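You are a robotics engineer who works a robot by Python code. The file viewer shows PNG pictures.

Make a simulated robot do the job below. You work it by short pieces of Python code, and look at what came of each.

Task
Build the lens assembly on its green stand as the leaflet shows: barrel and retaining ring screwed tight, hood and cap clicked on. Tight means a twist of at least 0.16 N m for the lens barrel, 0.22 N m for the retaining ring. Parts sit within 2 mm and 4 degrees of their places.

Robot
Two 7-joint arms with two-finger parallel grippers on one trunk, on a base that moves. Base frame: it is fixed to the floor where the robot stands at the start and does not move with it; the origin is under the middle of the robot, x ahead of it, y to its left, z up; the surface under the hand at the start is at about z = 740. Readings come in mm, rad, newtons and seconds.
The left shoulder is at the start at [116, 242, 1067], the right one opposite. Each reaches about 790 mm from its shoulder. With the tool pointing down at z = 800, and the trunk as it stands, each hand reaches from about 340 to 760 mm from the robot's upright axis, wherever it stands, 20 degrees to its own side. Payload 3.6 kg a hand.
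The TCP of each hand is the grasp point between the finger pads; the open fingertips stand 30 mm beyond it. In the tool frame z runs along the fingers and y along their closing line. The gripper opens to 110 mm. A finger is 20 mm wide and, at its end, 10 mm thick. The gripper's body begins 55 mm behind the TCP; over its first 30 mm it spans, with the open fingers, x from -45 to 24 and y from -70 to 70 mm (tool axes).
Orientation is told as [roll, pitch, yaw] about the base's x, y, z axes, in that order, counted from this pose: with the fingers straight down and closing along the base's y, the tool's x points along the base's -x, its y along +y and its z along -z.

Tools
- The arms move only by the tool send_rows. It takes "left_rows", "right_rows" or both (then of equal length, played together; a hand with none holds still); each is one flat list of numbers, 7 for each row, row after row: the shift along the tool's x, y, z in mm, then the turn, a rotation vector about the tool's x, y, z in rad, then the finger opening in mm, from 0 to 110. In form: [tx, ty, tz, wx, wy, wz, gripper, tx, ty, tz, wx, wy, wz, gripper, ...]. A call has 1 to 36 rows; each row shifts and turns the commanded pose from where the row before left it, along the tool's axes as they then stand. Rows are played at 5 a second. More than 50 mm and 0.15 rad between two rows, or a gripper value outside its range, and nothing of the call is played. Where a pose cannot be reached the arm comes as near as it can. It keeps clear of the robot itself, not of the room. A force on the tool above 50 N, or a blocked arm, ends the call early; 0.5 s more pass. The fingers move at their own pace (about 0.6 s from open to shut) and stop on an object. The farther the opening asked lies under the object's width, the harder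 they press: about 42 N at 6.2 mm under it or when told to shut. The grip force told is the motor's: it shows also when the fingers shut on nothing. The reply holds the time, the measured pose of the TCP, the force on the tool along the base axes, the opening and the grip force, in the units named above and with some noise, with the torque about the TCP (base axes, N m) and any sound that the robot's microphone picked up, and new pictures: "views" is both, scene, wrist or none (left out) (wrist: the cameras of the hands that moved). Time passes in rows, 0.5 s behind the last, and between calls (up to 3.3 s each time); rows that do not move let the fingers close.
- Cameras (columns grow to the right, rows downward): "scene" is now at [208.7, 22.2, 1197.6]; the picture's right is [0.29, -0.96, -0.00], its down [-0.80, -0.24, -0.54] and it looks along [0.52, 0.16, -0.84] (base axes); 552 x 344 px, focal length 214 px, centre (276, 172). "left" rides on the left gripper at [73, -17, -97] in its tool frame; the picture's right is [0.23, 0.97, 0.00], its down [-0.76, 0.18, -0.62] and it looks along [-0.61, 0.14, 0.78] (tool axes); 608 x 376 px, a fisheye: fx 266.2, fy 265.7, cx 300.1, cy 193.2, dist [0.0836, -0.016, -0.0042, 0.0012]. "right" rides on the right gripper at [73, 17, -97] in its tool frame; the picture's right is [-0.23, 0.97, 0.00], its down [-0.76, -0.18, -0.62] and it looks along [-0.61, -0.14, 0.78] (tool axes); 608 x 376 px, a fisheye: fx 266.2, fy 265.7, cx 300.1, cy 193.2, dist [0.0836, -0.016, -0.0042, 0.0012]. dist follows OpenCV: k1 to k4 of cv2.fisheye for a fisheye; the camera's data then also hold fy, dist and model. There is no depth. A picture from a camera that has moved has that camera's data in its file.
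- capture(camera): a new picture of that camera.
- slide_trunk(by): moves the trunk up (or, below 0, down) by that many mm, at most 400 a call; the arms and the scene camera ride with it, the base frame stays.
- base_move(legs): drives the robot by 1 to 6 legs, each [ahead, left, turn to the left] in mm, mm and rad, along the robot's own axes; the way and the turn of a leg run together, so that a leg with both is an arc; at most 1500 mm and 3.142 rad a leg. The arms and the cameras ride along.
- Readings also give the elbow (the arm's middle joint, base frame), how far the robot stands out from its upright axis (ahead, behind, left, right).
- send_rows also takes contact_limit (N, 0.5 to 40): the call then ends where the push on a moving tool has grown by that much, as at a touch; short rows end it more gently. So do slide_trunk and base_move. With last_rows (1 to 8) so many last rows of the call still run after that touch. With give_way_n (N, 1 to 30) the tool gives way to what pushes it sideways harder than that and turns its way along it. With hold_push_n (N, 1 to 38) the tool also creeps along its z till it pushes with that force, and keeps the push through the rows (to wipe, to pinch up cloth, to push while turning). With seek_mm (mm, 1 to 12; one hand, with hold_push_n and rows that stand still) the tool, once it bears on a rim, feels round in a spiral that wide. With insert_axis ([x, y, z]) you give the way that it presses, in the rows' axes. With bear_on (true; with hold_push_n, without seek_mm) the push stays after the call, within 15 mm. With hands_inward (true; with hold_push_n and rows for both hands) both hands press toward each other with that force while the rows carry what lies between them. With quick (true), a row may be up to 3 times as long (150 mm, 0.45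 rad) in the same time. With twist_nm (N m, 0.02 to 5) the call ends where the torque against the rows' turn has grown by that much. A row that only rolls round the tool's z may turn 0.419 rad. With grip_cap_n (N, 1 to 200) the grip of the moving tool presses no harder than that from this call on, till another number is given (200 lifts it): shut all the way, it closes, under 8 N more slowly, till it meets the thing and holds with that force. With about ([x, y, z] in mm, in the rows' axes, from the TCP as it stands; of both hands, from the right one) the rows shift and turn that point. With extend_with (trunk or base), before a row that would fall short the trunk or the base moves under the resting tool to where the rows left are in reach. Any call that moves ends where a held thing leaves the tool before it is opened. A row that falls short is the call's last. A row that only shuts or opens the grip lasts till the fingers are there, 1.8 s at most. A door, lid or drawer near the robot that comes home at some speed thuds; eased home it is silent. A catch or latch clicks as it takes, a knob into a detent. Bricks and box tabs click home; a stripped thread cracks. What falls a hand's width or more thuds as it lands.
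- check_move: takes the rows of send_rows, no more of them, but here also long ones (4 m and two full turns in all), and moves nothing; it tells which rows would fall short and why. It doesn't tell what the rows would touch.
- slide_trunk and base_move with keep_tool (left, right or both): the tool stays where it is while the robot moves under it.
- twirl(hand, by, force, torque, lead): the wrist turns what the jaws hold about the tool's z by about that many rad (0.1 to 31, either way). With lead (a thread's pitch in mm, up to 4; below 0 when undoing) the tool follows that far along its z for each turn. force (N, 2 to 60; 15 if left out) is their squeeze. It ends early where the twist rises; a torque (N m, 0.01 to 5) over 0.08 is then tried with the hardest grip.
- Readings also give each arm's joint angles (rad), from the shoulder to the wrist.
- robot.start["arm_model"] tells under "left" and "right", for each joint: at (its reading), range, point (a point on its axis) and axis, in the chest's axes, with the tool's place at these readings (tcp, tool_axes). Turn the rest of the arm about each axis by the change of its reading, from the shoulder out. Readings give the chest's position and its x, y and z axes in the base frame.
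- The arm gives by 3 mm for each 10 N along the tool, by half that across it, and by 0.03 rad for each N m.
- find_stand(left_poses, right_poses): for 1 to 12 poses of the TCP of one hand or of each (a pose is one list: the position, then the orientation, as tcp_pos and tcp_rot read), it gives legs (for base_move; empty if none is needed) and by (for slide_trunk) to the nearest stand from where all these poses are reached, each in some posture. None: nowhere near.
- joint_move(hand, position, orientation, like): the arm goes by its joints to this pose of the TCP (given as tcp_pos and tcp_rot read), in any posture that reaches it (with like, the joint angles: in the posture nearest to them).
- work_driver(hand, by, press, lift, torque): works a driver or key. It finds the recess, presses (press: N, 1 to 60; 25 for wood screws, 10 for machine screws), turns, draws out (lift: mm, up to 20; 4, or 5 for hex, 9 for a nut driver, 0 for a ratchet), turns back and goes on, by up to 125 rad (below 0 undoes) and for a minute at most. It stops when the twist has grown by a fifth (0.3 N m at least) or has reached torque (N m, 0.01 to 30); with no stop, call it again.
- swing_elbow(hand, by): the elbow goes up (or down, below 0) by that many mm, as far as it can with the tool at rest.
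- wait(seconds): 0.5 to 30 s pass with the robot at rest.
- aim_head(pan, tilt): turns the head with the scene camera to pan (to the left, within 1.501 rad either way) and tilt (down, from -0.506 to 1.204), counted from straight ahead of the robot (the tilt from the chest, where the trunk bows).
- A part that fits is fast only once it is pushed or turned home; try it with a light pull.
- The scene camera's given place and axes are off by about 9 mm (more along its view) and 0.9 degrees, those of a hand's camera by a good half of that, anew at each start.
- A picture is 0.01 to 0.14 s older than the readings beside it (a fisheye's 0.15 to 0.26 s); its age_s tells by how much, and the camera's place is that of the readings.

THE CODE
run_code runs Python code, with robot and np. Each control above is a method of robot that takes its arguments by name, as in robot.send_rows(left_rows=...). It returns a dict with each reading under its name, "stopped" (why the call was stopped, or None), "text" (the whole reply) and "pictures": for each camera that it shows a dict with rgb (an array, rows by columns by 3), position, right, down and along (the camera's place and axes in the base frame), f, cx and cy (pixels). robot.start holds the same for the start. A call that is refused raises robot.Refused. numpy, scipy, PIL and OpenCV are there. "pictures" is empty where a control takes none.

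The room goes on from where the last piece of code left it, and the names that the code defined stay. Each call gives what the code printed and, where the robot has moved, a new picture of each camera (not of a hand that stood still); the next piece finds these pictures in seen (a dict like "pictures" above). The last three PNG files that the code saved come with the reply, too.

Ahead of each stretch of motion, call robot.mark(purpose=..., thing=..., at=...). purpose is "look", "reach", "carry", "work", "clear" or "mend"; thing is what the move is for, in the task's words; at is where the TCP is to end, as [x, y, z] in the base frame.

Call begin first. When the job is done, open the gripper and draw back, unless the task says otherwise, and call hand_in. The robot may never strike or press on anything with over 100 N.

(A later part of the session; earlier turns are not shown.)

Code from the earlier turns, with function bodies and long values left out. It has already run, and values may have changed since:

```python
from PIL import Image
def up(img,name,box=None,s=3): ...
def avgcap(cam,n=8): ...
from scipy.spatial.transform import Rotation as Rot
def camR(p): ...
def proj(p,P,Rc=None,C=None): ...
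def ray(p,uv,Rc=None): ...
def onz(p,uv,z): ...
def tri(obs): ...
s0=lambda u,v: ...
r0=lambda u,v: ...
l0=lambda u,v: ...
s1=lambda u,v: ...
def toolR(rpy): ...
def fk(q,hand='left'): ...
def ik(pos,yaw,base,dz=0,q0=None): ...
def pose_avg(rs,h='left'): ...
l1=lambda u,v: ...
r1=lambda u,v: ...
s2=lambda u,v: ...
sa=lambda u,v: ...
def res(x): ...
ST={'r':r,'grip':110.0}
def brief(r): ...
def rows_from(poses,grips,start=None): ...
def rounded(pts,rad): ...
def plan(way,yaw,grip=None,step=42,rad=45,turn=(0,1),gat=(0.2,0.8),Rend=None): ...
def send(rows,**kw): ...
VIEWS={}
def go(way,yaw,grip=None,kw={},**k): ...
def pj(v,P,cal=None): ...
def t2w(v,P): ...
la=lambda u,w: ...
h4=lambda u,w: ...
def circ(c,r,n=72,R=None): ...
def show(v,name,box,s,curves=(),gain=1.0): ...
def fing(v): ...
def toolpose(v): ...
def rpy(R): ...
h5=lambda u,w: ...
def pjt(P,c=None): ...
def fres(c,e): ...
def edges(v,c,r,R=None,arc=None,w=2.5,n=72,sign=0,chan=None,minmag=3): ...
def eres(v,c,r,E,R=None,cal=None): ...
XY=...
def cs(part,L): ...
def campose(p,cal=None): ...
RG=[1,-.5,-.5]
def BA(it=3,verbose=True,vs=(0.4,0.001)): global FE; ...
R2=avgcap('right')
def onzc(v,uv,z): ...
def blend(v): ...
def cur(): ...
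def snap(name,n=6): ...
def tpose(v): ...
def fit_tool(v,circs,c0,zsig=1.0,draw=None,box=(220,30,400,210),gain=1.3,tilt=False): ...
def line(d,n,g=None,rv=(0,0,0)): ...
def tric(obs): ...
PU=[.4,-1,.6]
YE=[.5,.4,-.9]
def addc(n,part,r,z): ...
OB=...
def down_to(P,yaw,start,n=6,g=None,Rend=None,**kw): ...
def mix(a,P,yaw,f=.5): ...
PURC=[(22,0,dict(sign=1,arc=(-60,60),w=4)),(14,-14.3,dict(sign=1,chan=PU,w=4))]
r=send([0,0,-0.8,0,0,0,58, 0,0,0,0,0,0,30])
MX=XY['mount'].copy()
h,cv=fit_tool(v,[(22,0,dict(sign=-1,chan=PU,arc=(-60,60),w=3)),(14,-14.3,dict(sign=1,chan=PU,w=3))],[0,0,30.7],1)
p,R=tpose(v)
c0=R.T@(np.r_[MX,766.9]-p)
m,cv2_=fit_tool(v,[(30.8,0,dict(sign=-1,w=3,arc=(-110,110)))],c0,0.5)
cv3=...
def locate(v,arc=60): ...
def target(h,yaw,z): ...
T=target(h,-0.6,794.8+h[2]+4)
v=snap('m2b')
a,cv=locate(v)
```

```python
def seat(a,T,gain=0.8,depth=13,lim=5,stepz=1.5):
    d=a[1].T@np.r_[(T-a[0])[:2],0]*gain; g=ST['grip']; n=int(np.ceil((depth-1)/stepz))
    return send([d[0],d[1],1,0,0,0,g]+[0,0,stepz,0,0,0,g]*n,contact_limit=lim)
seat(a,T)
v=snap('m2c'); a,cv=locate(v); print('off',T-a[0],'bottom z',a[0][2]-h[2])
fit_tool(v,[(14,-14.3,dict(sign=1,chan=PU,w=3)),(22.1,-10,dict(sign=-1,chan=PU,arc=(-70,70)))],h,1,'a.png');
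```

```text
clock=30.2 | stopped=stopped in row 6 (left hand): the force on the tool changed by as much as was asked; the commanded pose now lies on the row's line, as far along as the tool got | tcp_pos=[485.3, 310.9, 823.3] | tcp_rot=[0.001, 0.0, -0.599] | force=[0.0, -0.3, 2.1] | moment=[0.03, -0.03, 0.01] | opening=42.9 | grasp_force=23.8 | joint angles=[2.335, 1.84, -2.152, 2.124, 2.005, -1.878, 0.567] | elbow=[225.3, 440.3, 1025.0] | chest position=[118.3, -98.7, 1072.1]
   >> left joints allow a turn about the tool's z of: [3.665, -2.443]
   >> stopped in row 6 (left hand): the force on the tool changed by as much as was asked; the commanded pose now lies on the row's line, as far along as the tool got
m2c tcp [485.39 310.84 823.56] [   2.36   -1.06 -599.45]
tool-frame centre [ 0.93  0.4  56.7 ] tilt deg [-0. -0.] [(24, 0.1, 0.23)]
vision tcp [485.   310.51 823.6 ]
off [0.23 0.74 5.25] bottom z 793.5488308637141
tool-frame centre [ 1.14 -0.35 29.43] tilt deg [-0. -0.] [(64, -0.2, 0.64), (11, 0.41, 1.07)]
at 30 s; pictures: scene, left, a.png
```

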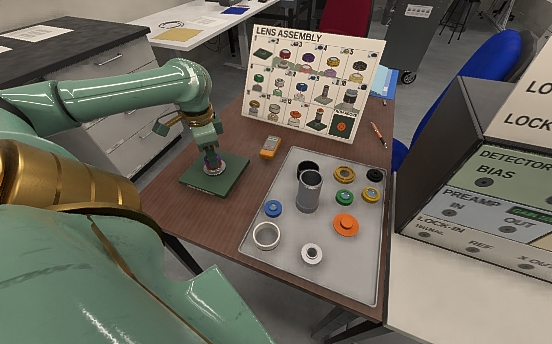

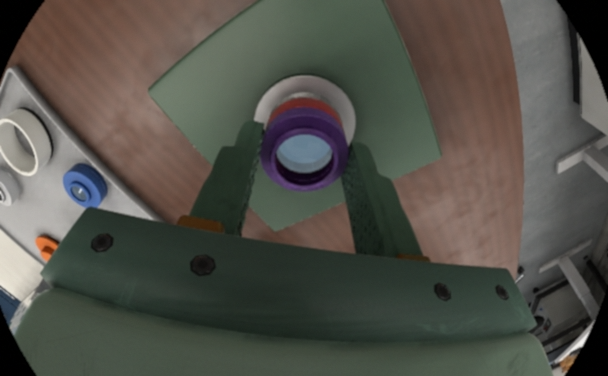

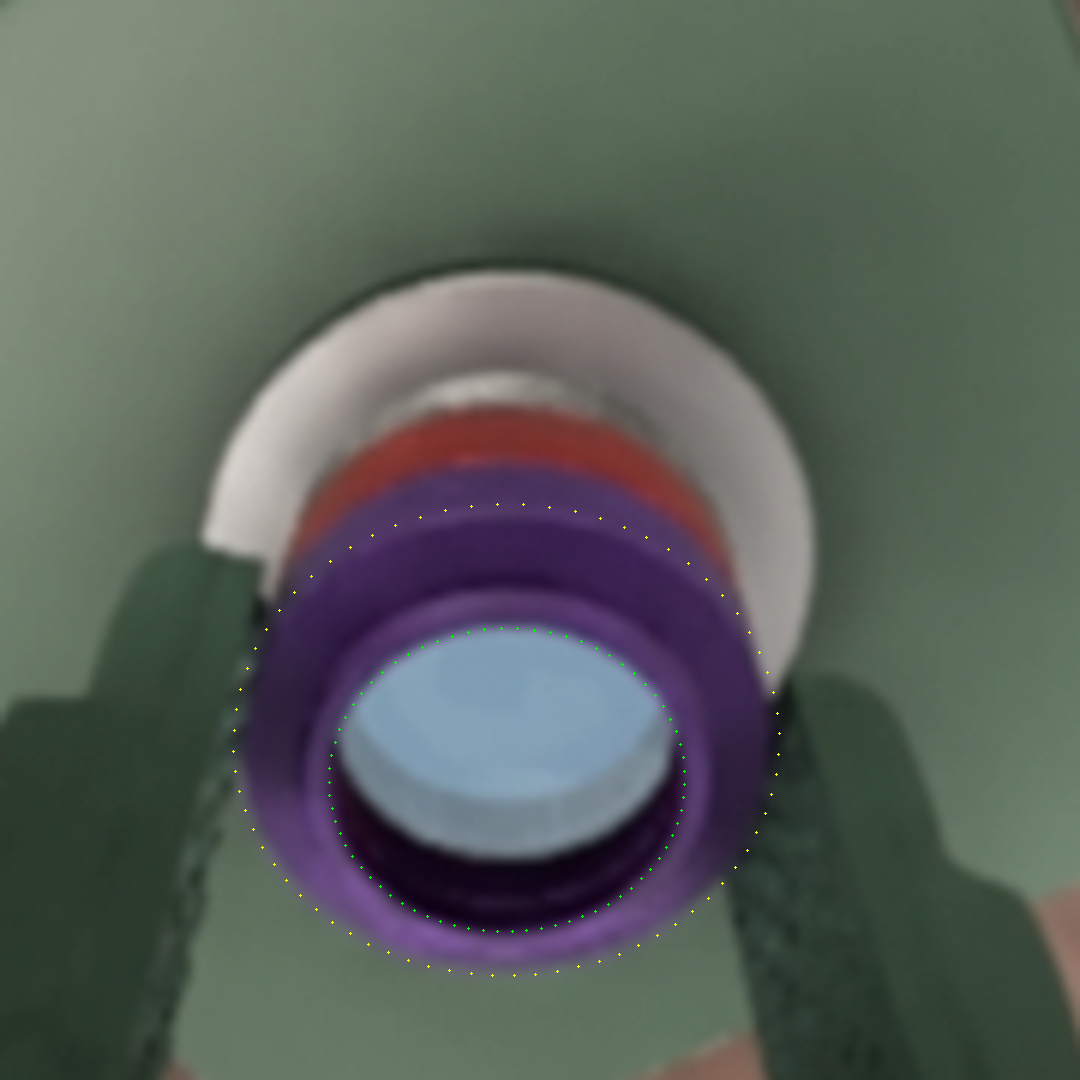

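```python
robot.mark(purpose='work',thing='purple spacer',at=[485.4,311.2,820])
d=a[1].T@np.array([0.45,0.75,0]); g=ST['grip']
send([d[0]/2,d[1]/2,0,0,0,0,g]*2+[0,0,0,0,0,0,g]*3,hold_push_n=5)
v=snap('m2d'); a,cv=locate(v); print('off',T-a[0],'bottom z',a[0][2]-h[2])
show(v,'a.png',(220,30,400,210),6,[],1.3)
```

```text
clock=31.4 | stopped=None | tcp_pos=[484.8, 311.3, 823.3] | tcp_rot=[0.001, -0.002, -0.599] | force=[0.9, -0.1, 5.4] | moment=[-0.04, -0.01, -0.01] | opening=42.9 | grasp_force=24.2 | joint angles=[2.334, 1.843, -2.152, 2.122, 2.004, -1.876, 0.562] | elbow=[223.8, 438.8, 1023.7] | chest position=[118.0, -99.1, 1072.2]
   >> left_mean force: [-0.09, -1.27, 4.33]
   >> right_mean force: [-0.36, -0.3, -0.11]
   >> left joints allow a turn about the tool's z of: [3.665, -2.443]
m2d tcp [484.05 310.79 823.63] [   1.21   -2.59 -598.5 ]
tool-frame centre [ 0.26  0.51 56.78] tilt deg [-0. -0.] [(24, 0.0, 0.28)]
vision tcp [484.35 310.9  823.68]
off [0.88 0.34 5.17] bottom z 793.6286318549395
at 31 s; pictures: scene, a.png
```

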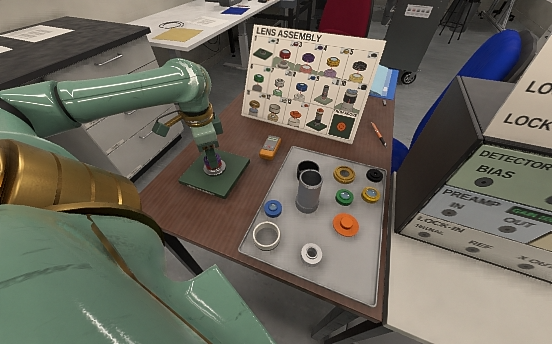

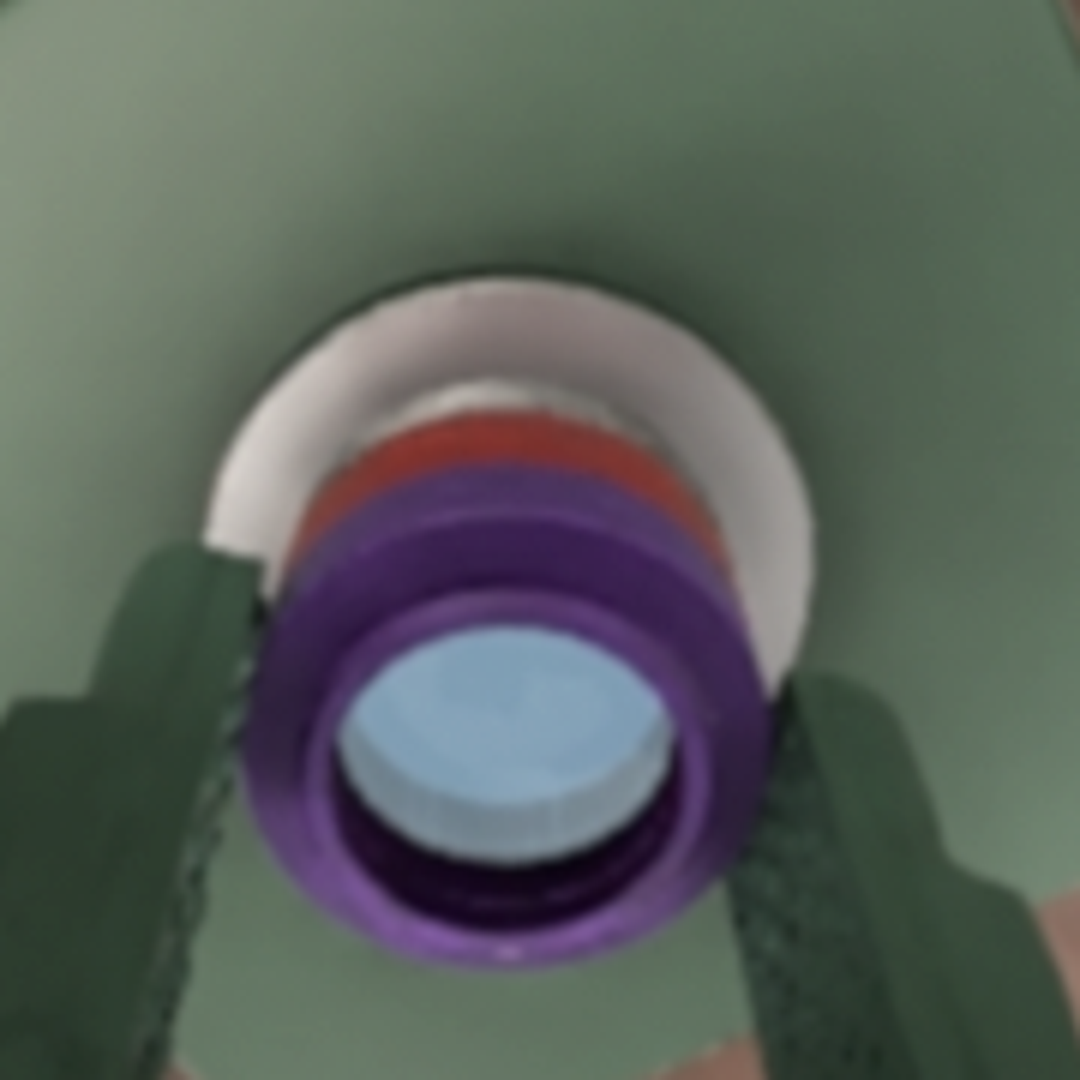

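```python
p,R=a; c0=R.T@(np.r_[MX,778.2]-p); print('expected red bottom',c0)
t,cv3=fit_tool(v,[(22,0,dict(sign=-1,chan=RG,w=3,arc=(-50,50))),(15.3,-17,dict(sign=-1,arc=(130,230),w=5))],c0,3)
t,_=fit_tool(v,[(22,0,dict(sign=-1,chan=RG,w=3,arc=(-50,50)))],c0,.01)
h2,cv4=fit_tool(v,[(22,0,dict(sign=-1,chan=[-.7,0,.7],arc=(-50,50),w=3)),(14,-14.3,dict(sign=-1,w=3,arc=(-70,70))),(14,-14.3,dict(sign=1,w=3,arc=(120,240)))],h,1)
show(v,'a.png',(235,60,375,205),8,cv3+cv4,1.6)
S3=avgcap('scene'); S3['cam']='scene'; show(S3,'b.png',(185,130,240,185),18,[circ([*MX,z],22,40) for z in (778,790,800)],1.3)
show(VIEWS['pur_c'],'c.png',(235,90,375,205),8,[],1.6)
```

```text
expected red bottom [ 0.23  0.53 45.48]
tool-frame centre [-0.47  0.2  46.79] tilt deg [0. 0.] [(20, 0.0, 0.18), (20, 0.0, 0.11)]
tool-frame centre [-0.07  0.14 45.48] tilt deg [0. 0.] [(20, -0.04, 0.16)]
tool-frame centre [ 0.96 -0.35 29.6 ] tilt deg [-0. -0.] [(20, 0.2, 0.2), (28, -0.3, 0.25), (24, -0.15, 0.18)]
at 31 s; pictures: a.png, b.png, c.png
```

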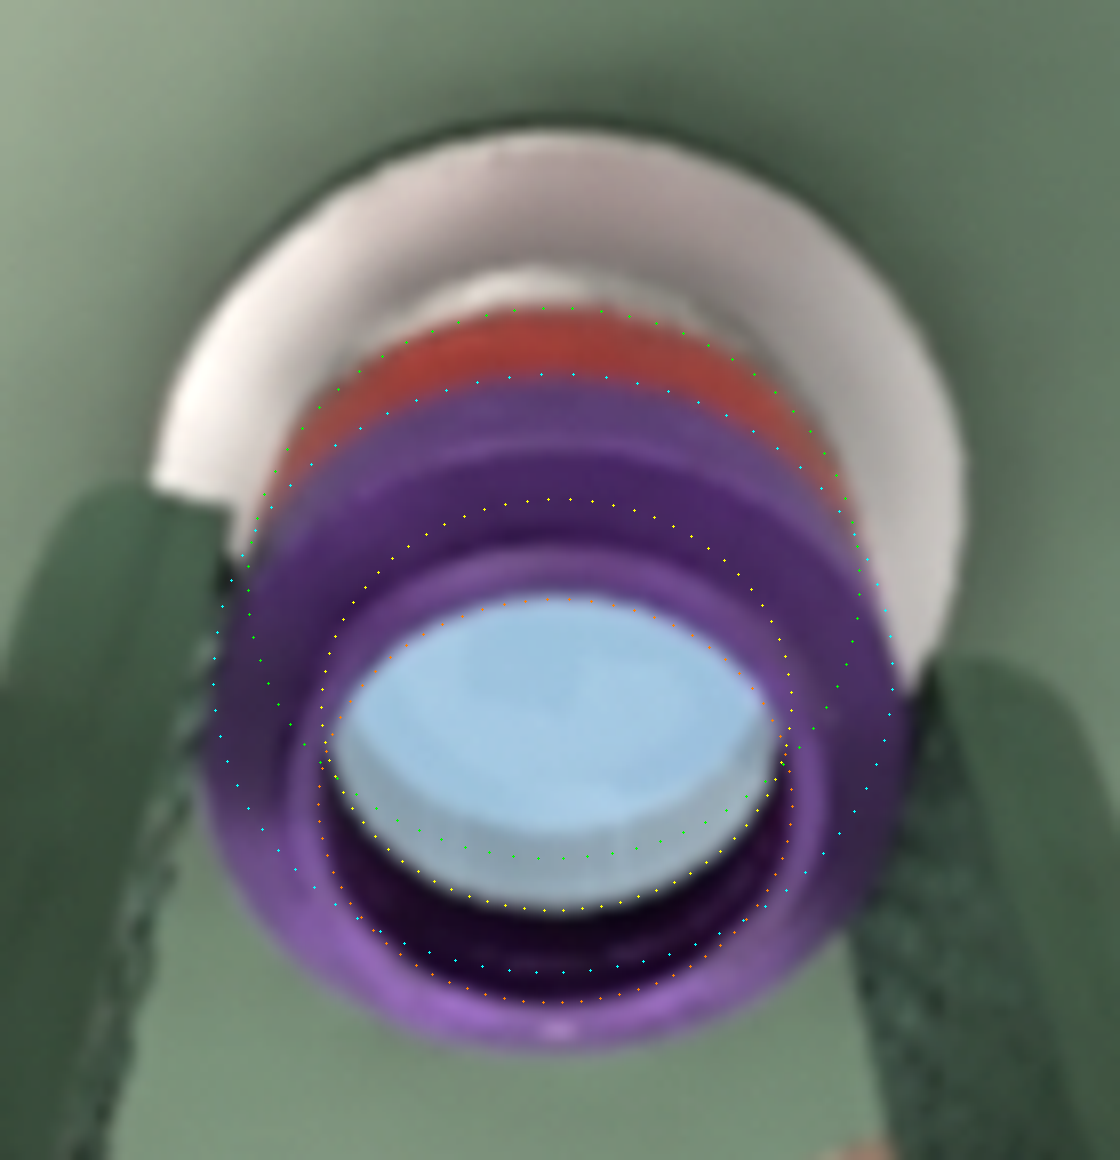

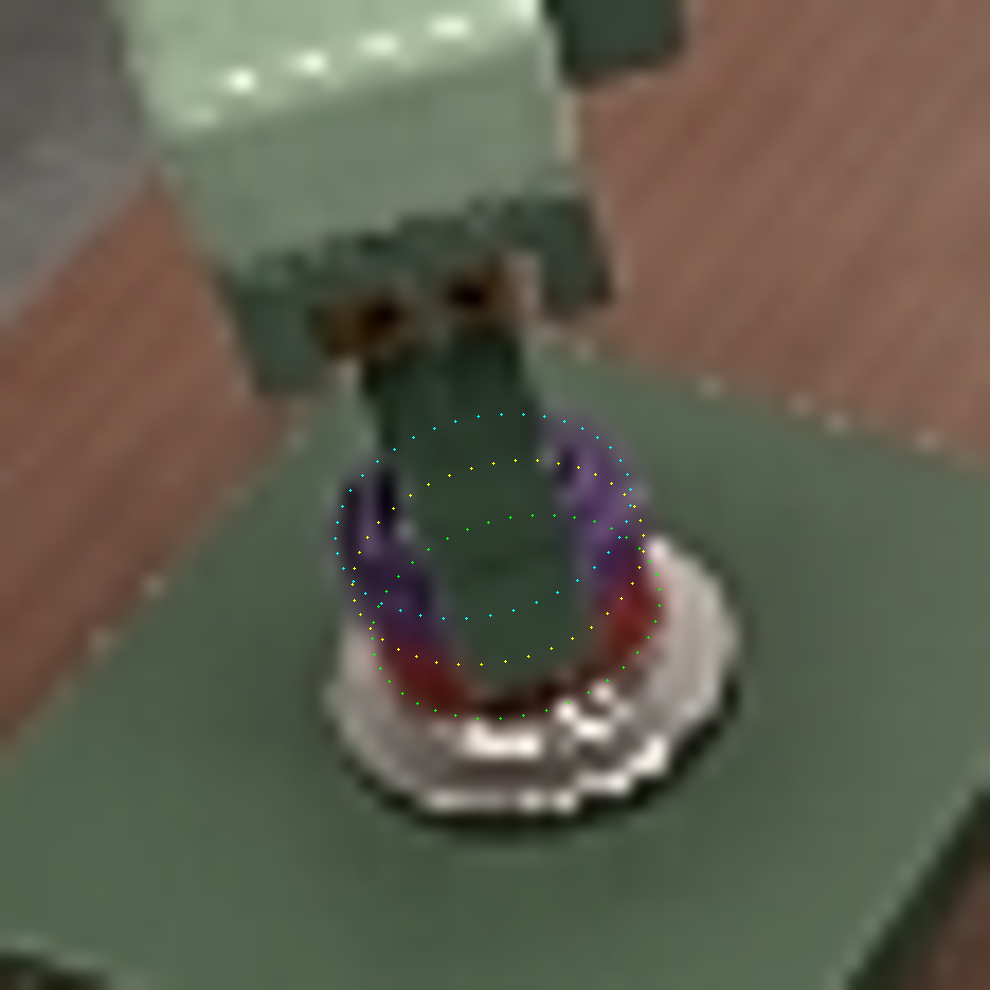

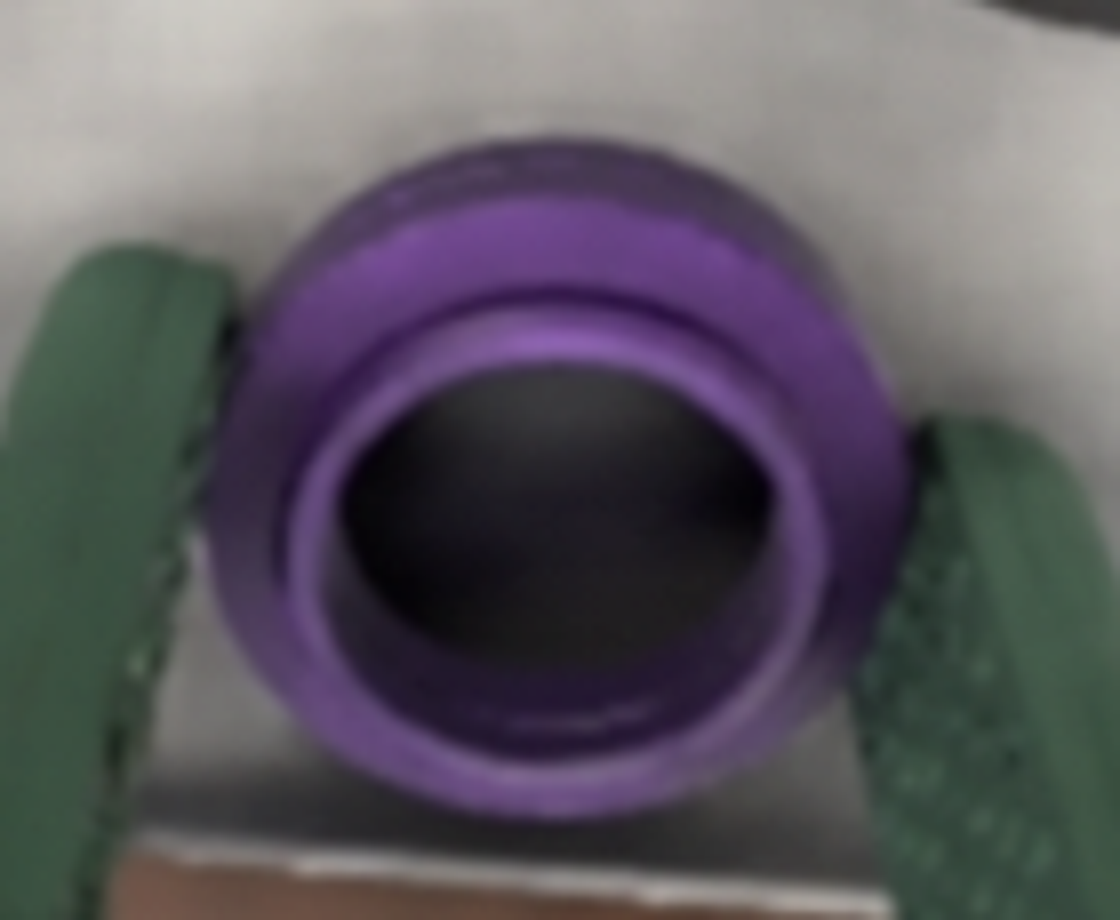

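```python
send([-0.5,0.12,0,0,0,0,g]*4+[0,0,0,0,0,0,g]*4,hold_push_n=3)
v=snap('m2e'); a,cv=locate(v); print('off',T-a[0],'bottom z',a[0][2]-h[2])
p,R=a; c0=R.T@(np.r_[MX,777.6]-p)
t,cv3=fit_tool(v,[(22,0,dict(sign=-1,chan=RG,w=3,arc=(-50,50))),(15.3,-17,dict(sign=-1,arc=(130,230),w=5))],c0,1)
show(v,'a.png',(220,30,400,210),5,cv3,1.3)
```

```text
clock=33.3 | stopped=None | tcp_pos=[487.4, 311.1, 825.3] | tcp_rot=[0.0, 0.001, -0.6] | force=[-2.1, 2.3, 4.9] | moment=[0.05, 0.07, -0.01] | opening=42.9 | grasp_force=23.8 | joint angles=[2.328, 1.833, -2.15, 2.117, 2.005, -1.873, 0.565] | elbow=[226.4, 440.5, 1026.8] | chest position=[118.4, -98.2, 1073.0]
   >> left_mean force: [-2.03, 1.41, 3.46]
   >> right_mean force: [-0.1, -0.41, 0.27]
   >> left joints allow a turn about the tool's z of: [3.665, -2.443]
m2e tcp [486.35 310.42 824.87] [   1.1     0.51 -598.82]
tool-frame centre [ 0.86 -0.32 58.  ] tilt deg [-0. -0.] [(24, 0.1, 0.23)]
vision tcp [485.46 311.15 824.9 ]
off [-0.24  0.09  3.95] bottom z 794.8526720446936
tool-frame centre [ 0.   -0.13 46.8 ] tilt deg [-0.  0.] [(20, 0.0, 0.2), (20, -0.0, 0.08)]
at 33 s; pictures: scene, a.png
```

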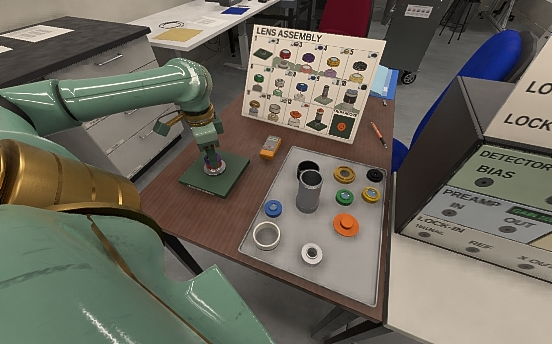

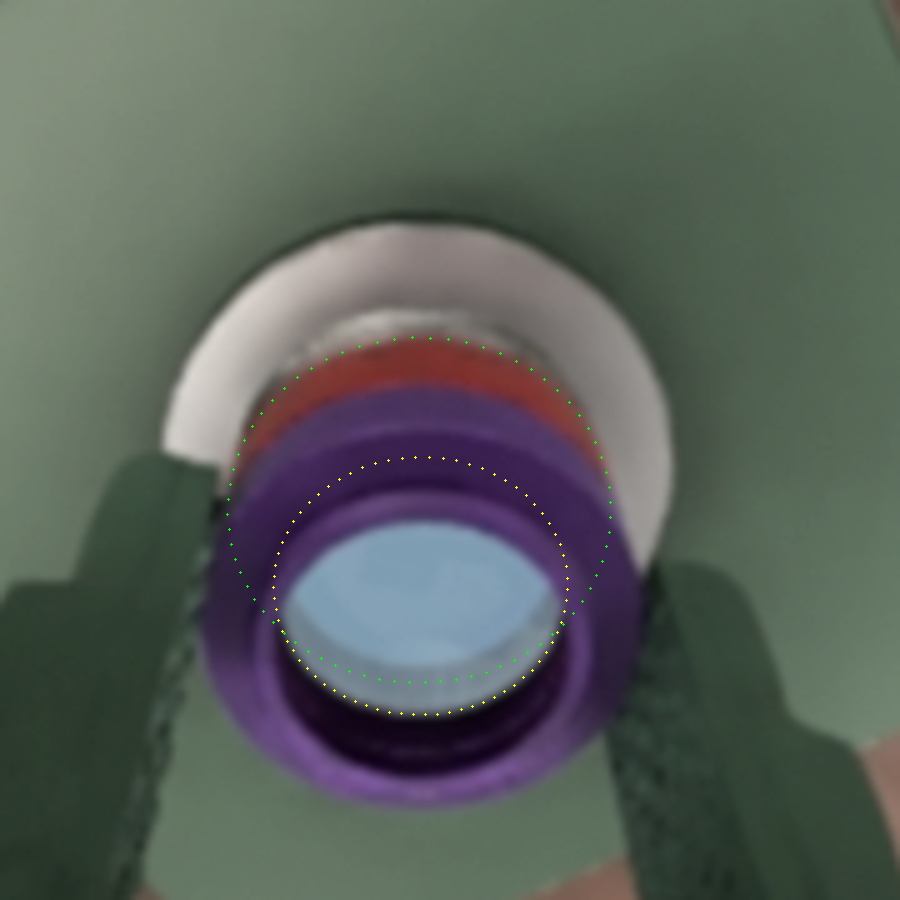

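```python
send([0,0,0,0,0,0,g]*3,hold_push_n=8,seek_mm=2.5)
v=snap('m2f'); a,cv=locate(v); print('off',T-a[0],'bottom z',a[0][2]-h[2])
p,R=a; c0=R.T@(np.r_[MX,777.6]-p)
t,cv3=fit_tool(v,[(22,0,dict(sign=-1,chan=RG,w=3,arc=(-50,50))),(15.3,-17,dict(sign=-1,arc=(130,230),w=5))],c0,1)
show(v,'a.png',(220,30,400,210),5,cv3,1.3)
```

```text
clock=40.9 | stopped=stopped in row 3 (left hand): it sank and bears again, or is held from two sides; the commanded pose is now the measured one | tcp_pos=[487.4, 311.2, 822.9] | tcp_rot=[-0.006, 0.014, -0.602] | force=[-4.8, -0.4, 5.2] | moment=[-0.02, 0.1, 0.01] | opening=43.0 | grasp_force=22.6 | joint angles=[2.281, 1.812, -2.122, 2.103, 2.014, -1.855, 0.552] | elbow=[232.5, 440.3, 1031.7] | chest position=[118.4, -98.5, 1072.9]
   >> left_mean force: [-0.37, 0.46, 7.71]
   >> right_mean force: [-0.13, -0.07, 0.03]
   >> left joints allow a turn about the tool's z of: [3.665, -2.443]
   >> the left tool went since the first touch: [1.0, 0.2, -1.3]
   >> stopped in row 3 (left hand): it sank and bears again, or is held from two sides; the commanded pose is now the measured one
m2f tcp [486.9  310.97 823.04] [  -5.49   13.48 -602.96]
tool-frame centre [ 1.07 -0.62 56.21] tilt deg [-0. -0.] [(24, 0.11, 0.24)]
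vision tcp [486.61 311.17 823.09]
off [-1.39  0.07  5.77] bottom z 793.0341129450497
tool-frame centre [ 0.33 -0.25 45.33] tilt deg [-0.  0.] [(20, -0.1, 0.21), (20, 0.01, 0.12)]
at 41 s; pictures: scene, a.png
```

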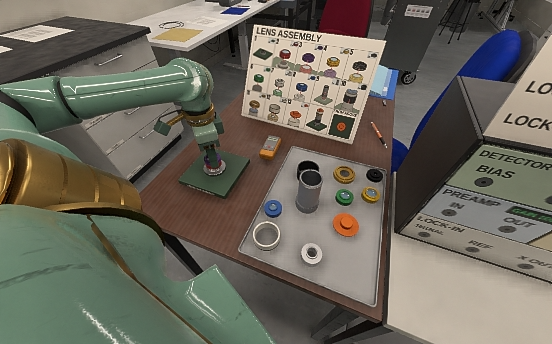

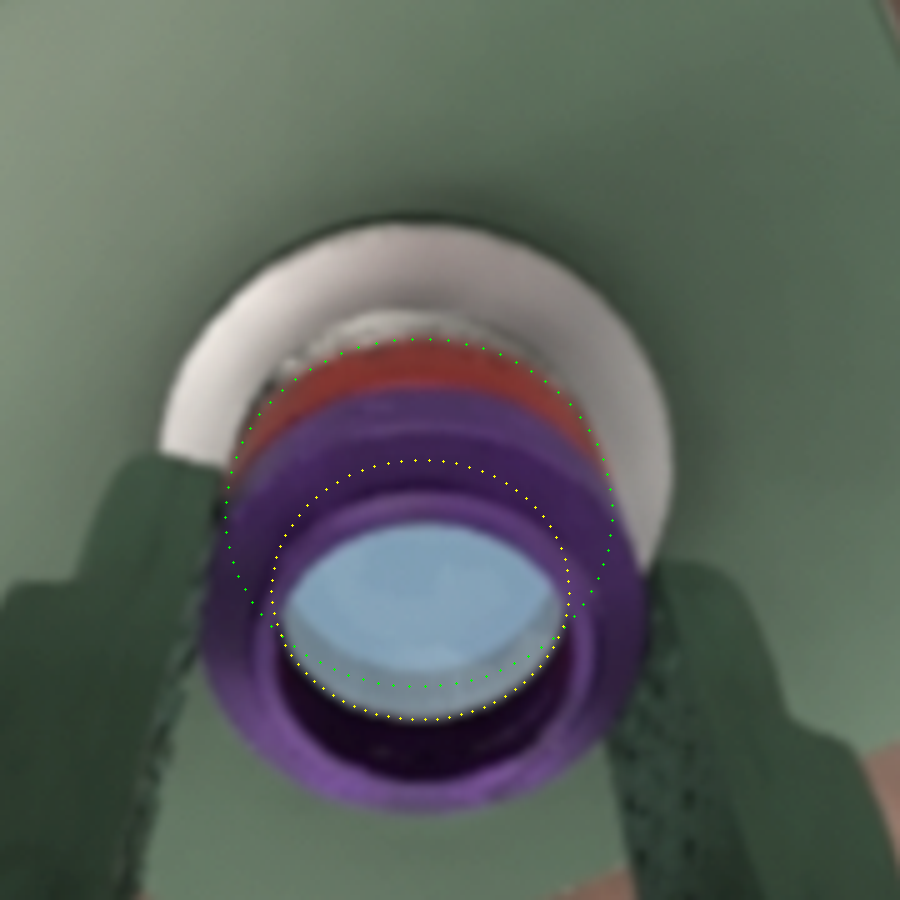

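```python
def crop(v,box,s,gain=1.6):
    a_=np.clip(v['rgb'][box[1]:box[3],box[0]:box[2]]*float(gain),0,255).astype(np.uint8)
    return np.array(Image.fromarray(a_).resize((a_.shape[1]*s,a_.shape[0]*s),Image.BICUBIC))
bx=(250,75,362,200)
Image.fromarray(np.vstack([np.hstack([crop(VIEWS[k],bx,5,1.8) for k in ks]) for ks in (('m1c','m2b','m2c'),('m2d','m2e','m2f'))])).save('a.png')
# profile along the line toward the camera, as height on a 22 mm cylinder
import matplotlib; matplotlib.use('Agg')
```

```text
Traceback (most recent call last):
  File "code37", line 8, in <module>
    import matplotlib; matplotlib.use('Agg')
    ^^^^^^^^^^^^^^^^^
ModuleNotFoundError: No module named 'matplotlib'
at 41 s; pictures: a.png
```

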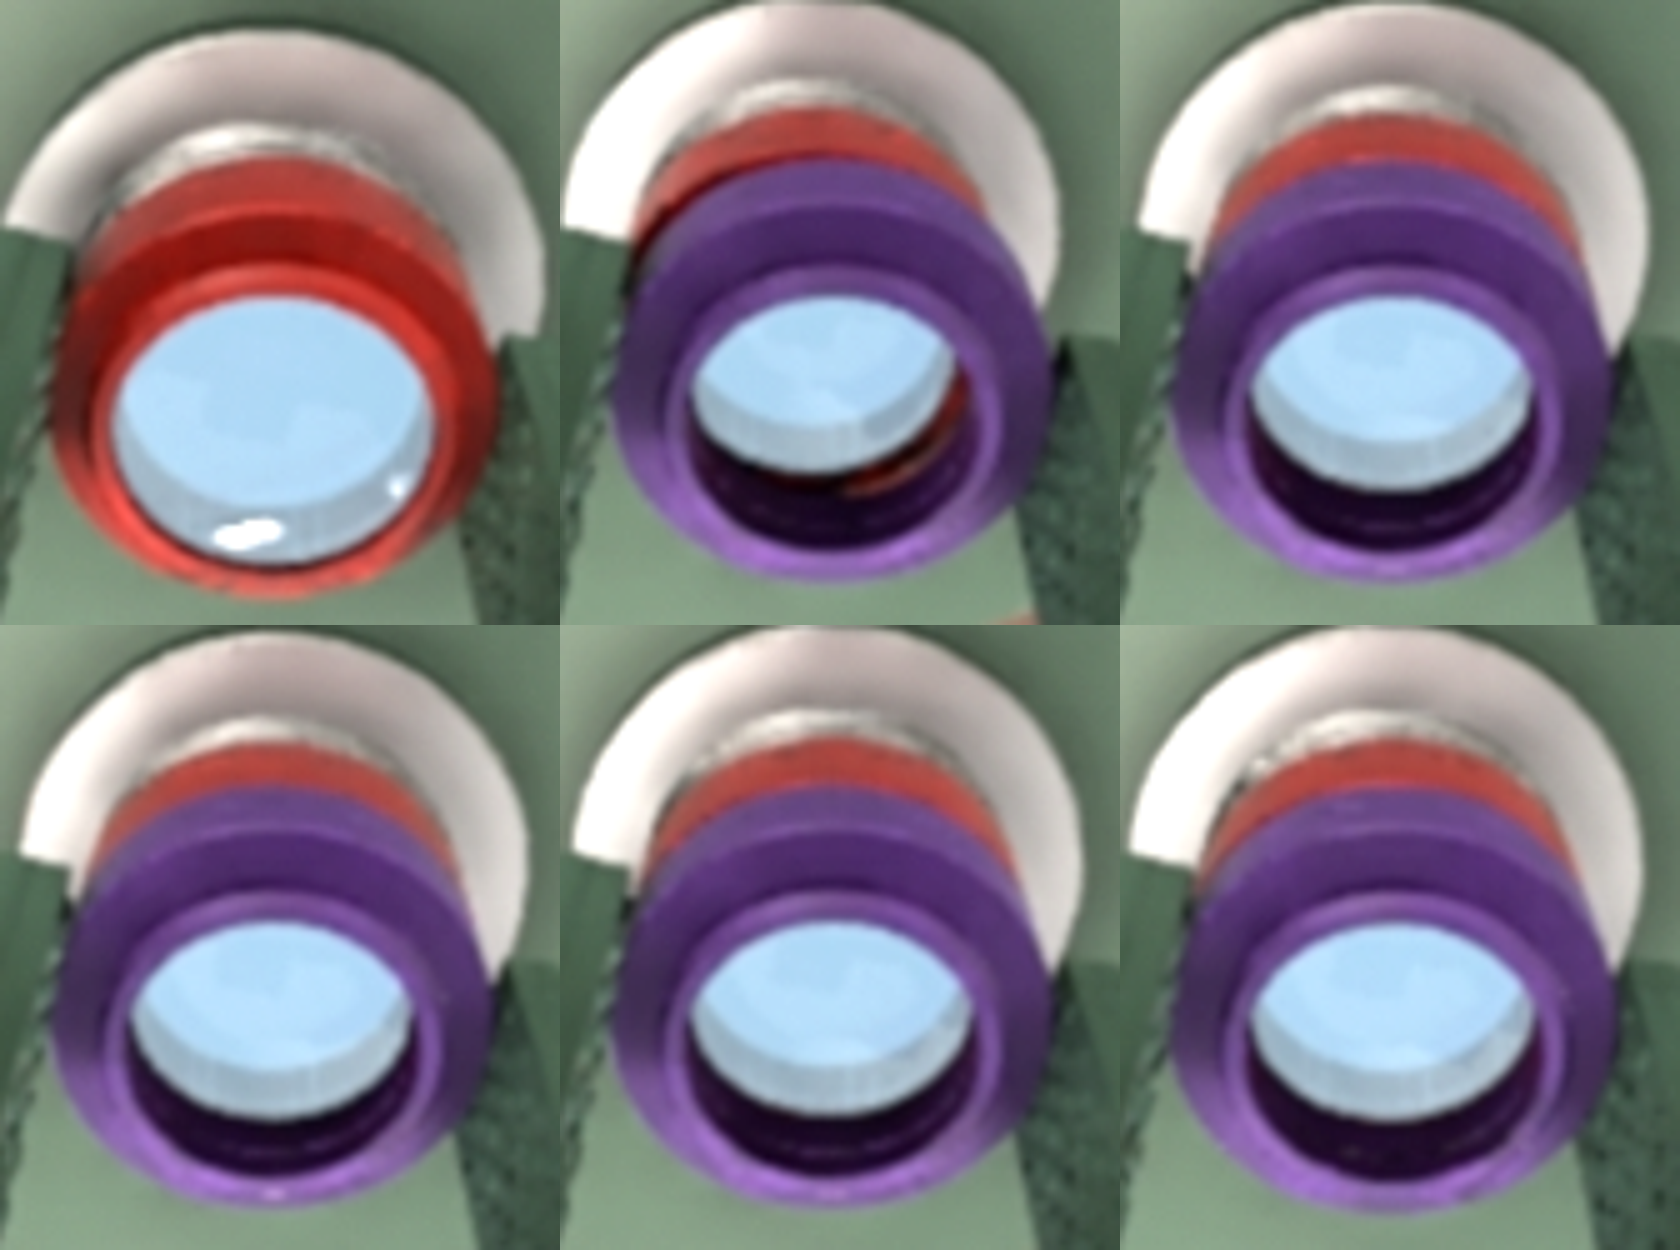

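```python
OB+=[('pur_g','purple_o',dict(sign=-1,chan=PU,arc=(-120,120))),('pur_g','purple_i',dict(sign=1,arc=[(-60,60),(130,230)])),('pur_g','purple_b',dict(sign=1,arc=(-60,60))),('pur_g','sleeve_o',dict(sign=1)),('pur_g','gold_o',dict(sign=-1,chan=YE,arc=[(80,130),(230,280)])),('pur_g','black_b',dict(sign=1,arc=(-70,70)))]
addc('red2_b','red2',22,743.7); OB+=[('red_g','red2_b',dict(sign=1,arc=(-50,50))),('red_g2','red2_b',dict(sign=1,arc=(-60,60)))]
BA(verbose=False,vs=(0.6,0.001))
for k in ('red_g','red_g2','pur_h','pur_g','m1'): print(k,tpose(VIEWS[k])[0],VIEWS[k]['camtcp'],VIEWS[k]['read'][0])
```

```text
left [-1.25  3.36  8.61] [-0.9  -5.96  2.99] [0.21 0.42 0.77]
FE [ 1.1  -0.44 -0.02]
barrel [522.79  37.  ] [0.49 0.3 ] {'barrel_b': [28.6, 743.3], 'barrel_i': [21.9, 847.3]}
black [704.79 -86.48] [0.7  0.57] {'black_b': [21.7, 744.4], 'black_o': [21.2, 753.9]}
blue [461.89 101.03] [0.47 0.35] {'blue_b': [21.9, 743.7], 'blue_o': [21.8, 756.9]}
gold [662.26 -11.76] [0.63 0.49] {'gold_o': [29.5, 755.5]}
green [586.42 -38.59] [1.37 1.53] {'green_o': [22.1, 757.0]}
hood [391.33  74.01] [0.47 0.39] {'hood_i': [26.3, 766.7], 'hood_o': [30.0, 767.2]}
mount [484.63 311.46] [0.55 0.43] {'mount_f': [30.8, 766.7], 'mount_i': [14.4, 781.6]}
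orange [513.83 -68.5 ] [0.57 0.34] {'orange_o': [29.9, 751.6]}
purple [680.4   71.19] [0.62 0.37] {'purple_b': [21.8, 744.4], 'purple_i': [14.1, 759.4], 'purple_o': [22.0, 754.5]}
red [ 436.92 -108.51] [1.31 0.59] {'red_i': [15.3, 759.5], 'red_o': [22.2, 754.7]}
red2 [422.68 -81.45] [0.57 0.35] {'red2_b': [22.1, 743.3], 'red2_i': [15.3, 760.8], 'red2_o': [22.1, 756.3]}
sleeve [606.57  76.47] [0.54 0.37] {'sleeve_o': [29.5, 779.9]}
white [405.5  -29.83] [0.47 0.34] {'white_i': [10.3, 767.8], 'white_o': [21.8, 763.2]}
red_g [ 434.99 -108.36  774.57] [ 435.16 -108.69  775.52] [434.6, -108.2, 774.6]
red_g2 [422.81 -80.88 775.79] [421.96 -79.79 776.55] [423.7, -81.0, 775.9]
pur_h [679.82  71.95 841.82] [679.72  72.38 842.51] [680.8, 72.3, 841.9]
pur_g [680.79  70.87 775.01] [681.41  70.94 775.64] [680.2, 70.6, 773.8]
m1 [484.52 310.86 884.78] [483.54 310.98 884.62] [484.3, 311.0, 884.5]
at 41 s; pictures: none, as the robot has not moved
```

```python
S3=avgcap('scene'); S3['cam']='scene'
def raydist(v,uv,p):
    R,C=campose(v); d=ray(v,uv,R)[0]; s=np.dot(np.array(p[:2])-C[:2],d[:2])/np.dot(d[:2],d[:2]); X=C+s*d; return (X-p).round(0),np.linalg.norm((X-p)[:2]).round(0)
for uv in [(473,160),(465,185),(445,205),(466,137)]: print('red_h',raydist(S3,uv,np.array([437,-108,843.5])))
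for uv in [(433,205),(425,225),(407,238)]: print('red_g',raydist(S3,uv,np.array([435,-108,775])))
p,R=cur()
show(S3,'a.png',(120,0,260,170),7,[circ(p+R@[0,0,-z],45,40,R) for z in (135,190,230)])
R3=avgcap('right'); R3['cam']='right'
show(R2,'b.png',(380,0,608,260),5,[circ([435,-108.4,774.6+z],45,40) for z in (135,190,230)])
```

```text
red_h (array([-11., -28., 233.]), 30.0)
red_h (array([-16., -37., 208.]), 40.0)
red_h (array([-16., -37., 174.]), 41.0)
red_h (array([ -4., -14., 248.]), 15.0)
red_g (array([-12., -30., 234.]), 32.0)
red_g (array([-16., -37., 202.]), 41.0)
red_g (array([-15., -35., 160.]), 38.0)
at 41 s; pictures: a.png, b.png
```

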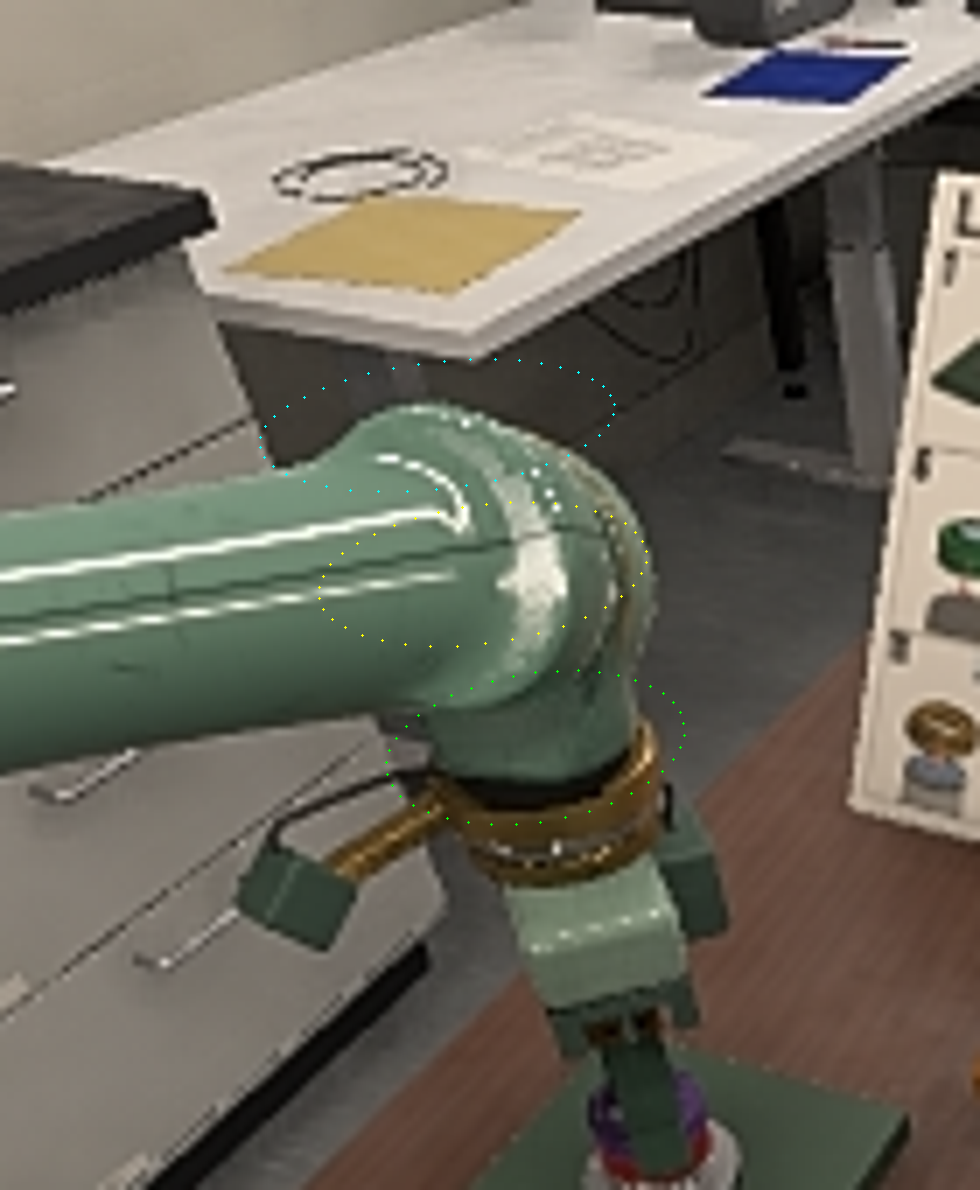

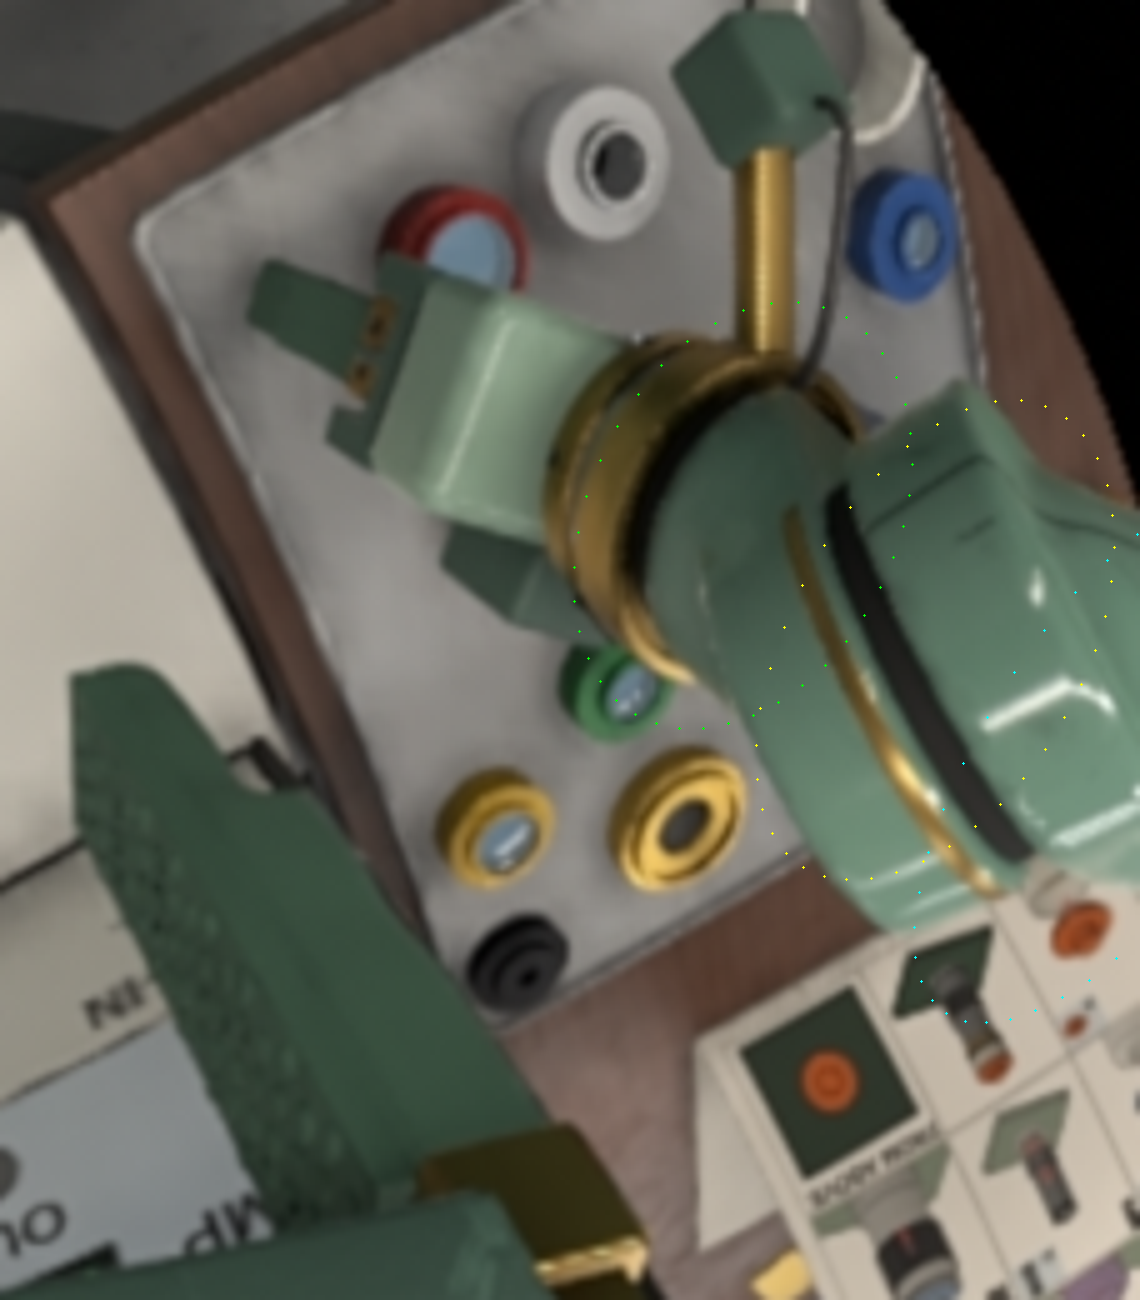

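```python
robot.mark(purpose='clear',thing='purple spacer',at=[486,311,823])
send([0,0,0,0,0,0,56])
YT=-1.405
robot.mark(purpose='reach',thing='yellow lens',at=[628.9,-94.7,776])
p,R=cur()
go([[p[0],p[1],905],[620,-40,905],[628.5,-91,835]],YT,rad=[45,50],turn=(0.1,0.8))
v=snap('yel_h')
show(v,'a.png',(200,0,520,220),4,cs('yellow',[(22,743.5),(22,756.5)])+cs('black',[(22,743.5),(22,754.5)]),1.3)
```

```text
clock=41.8 | stopped=None | tcp_pos=[487.7, 311.2, 822.5] | tcp_rot=[-0.006, 0.016, -0.602] | force=[0.3, -1.0, -0.1] | moment=[0.01, 0.01, 0.0] | opening=55.6 | grasp_force=0.1 | joint angles=[2.279, 1.812, -2.121, 2.103, 2.014, -1.857, 0.553] | elbow=[232.5, 440.3, 1031.7] | chest position=[118.8, -97.0, 1072.5]
   >> left_mean force: [0.01, -0.05, 0.84]
   >> right_mean force: [-0.1, 0.27, -0.05]
   >> left joints allow a turn about the tool's z of: [3.665, -2.443]
clock=45.2 | stopped=None | tcp_pos=[628.8, -89.0, 834.1] | tcp_rot=[0.005, 0.0, -1.402] | force=[0.5, 0.6, 0.1] | moment=[0.0, -0.01, -0.03] | opening=55.6 | grasp_force=0.1 | joint angles=[1.915, 0.449, -1.812, 1.456, 2.145, -1.639, 0.325] | elbow=[505.9, 166.1, 1080.0] | chest position=[119.5, -99.1, 1071.0]
   >> left joints allow a turn about the tool's z of: [3.84, -3.142]
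yel_h tcp [629.2  -89.14 834.66] [    5.37    -0.08 -1401.28]
at 45 s; pictures: scene, left, a.png
```

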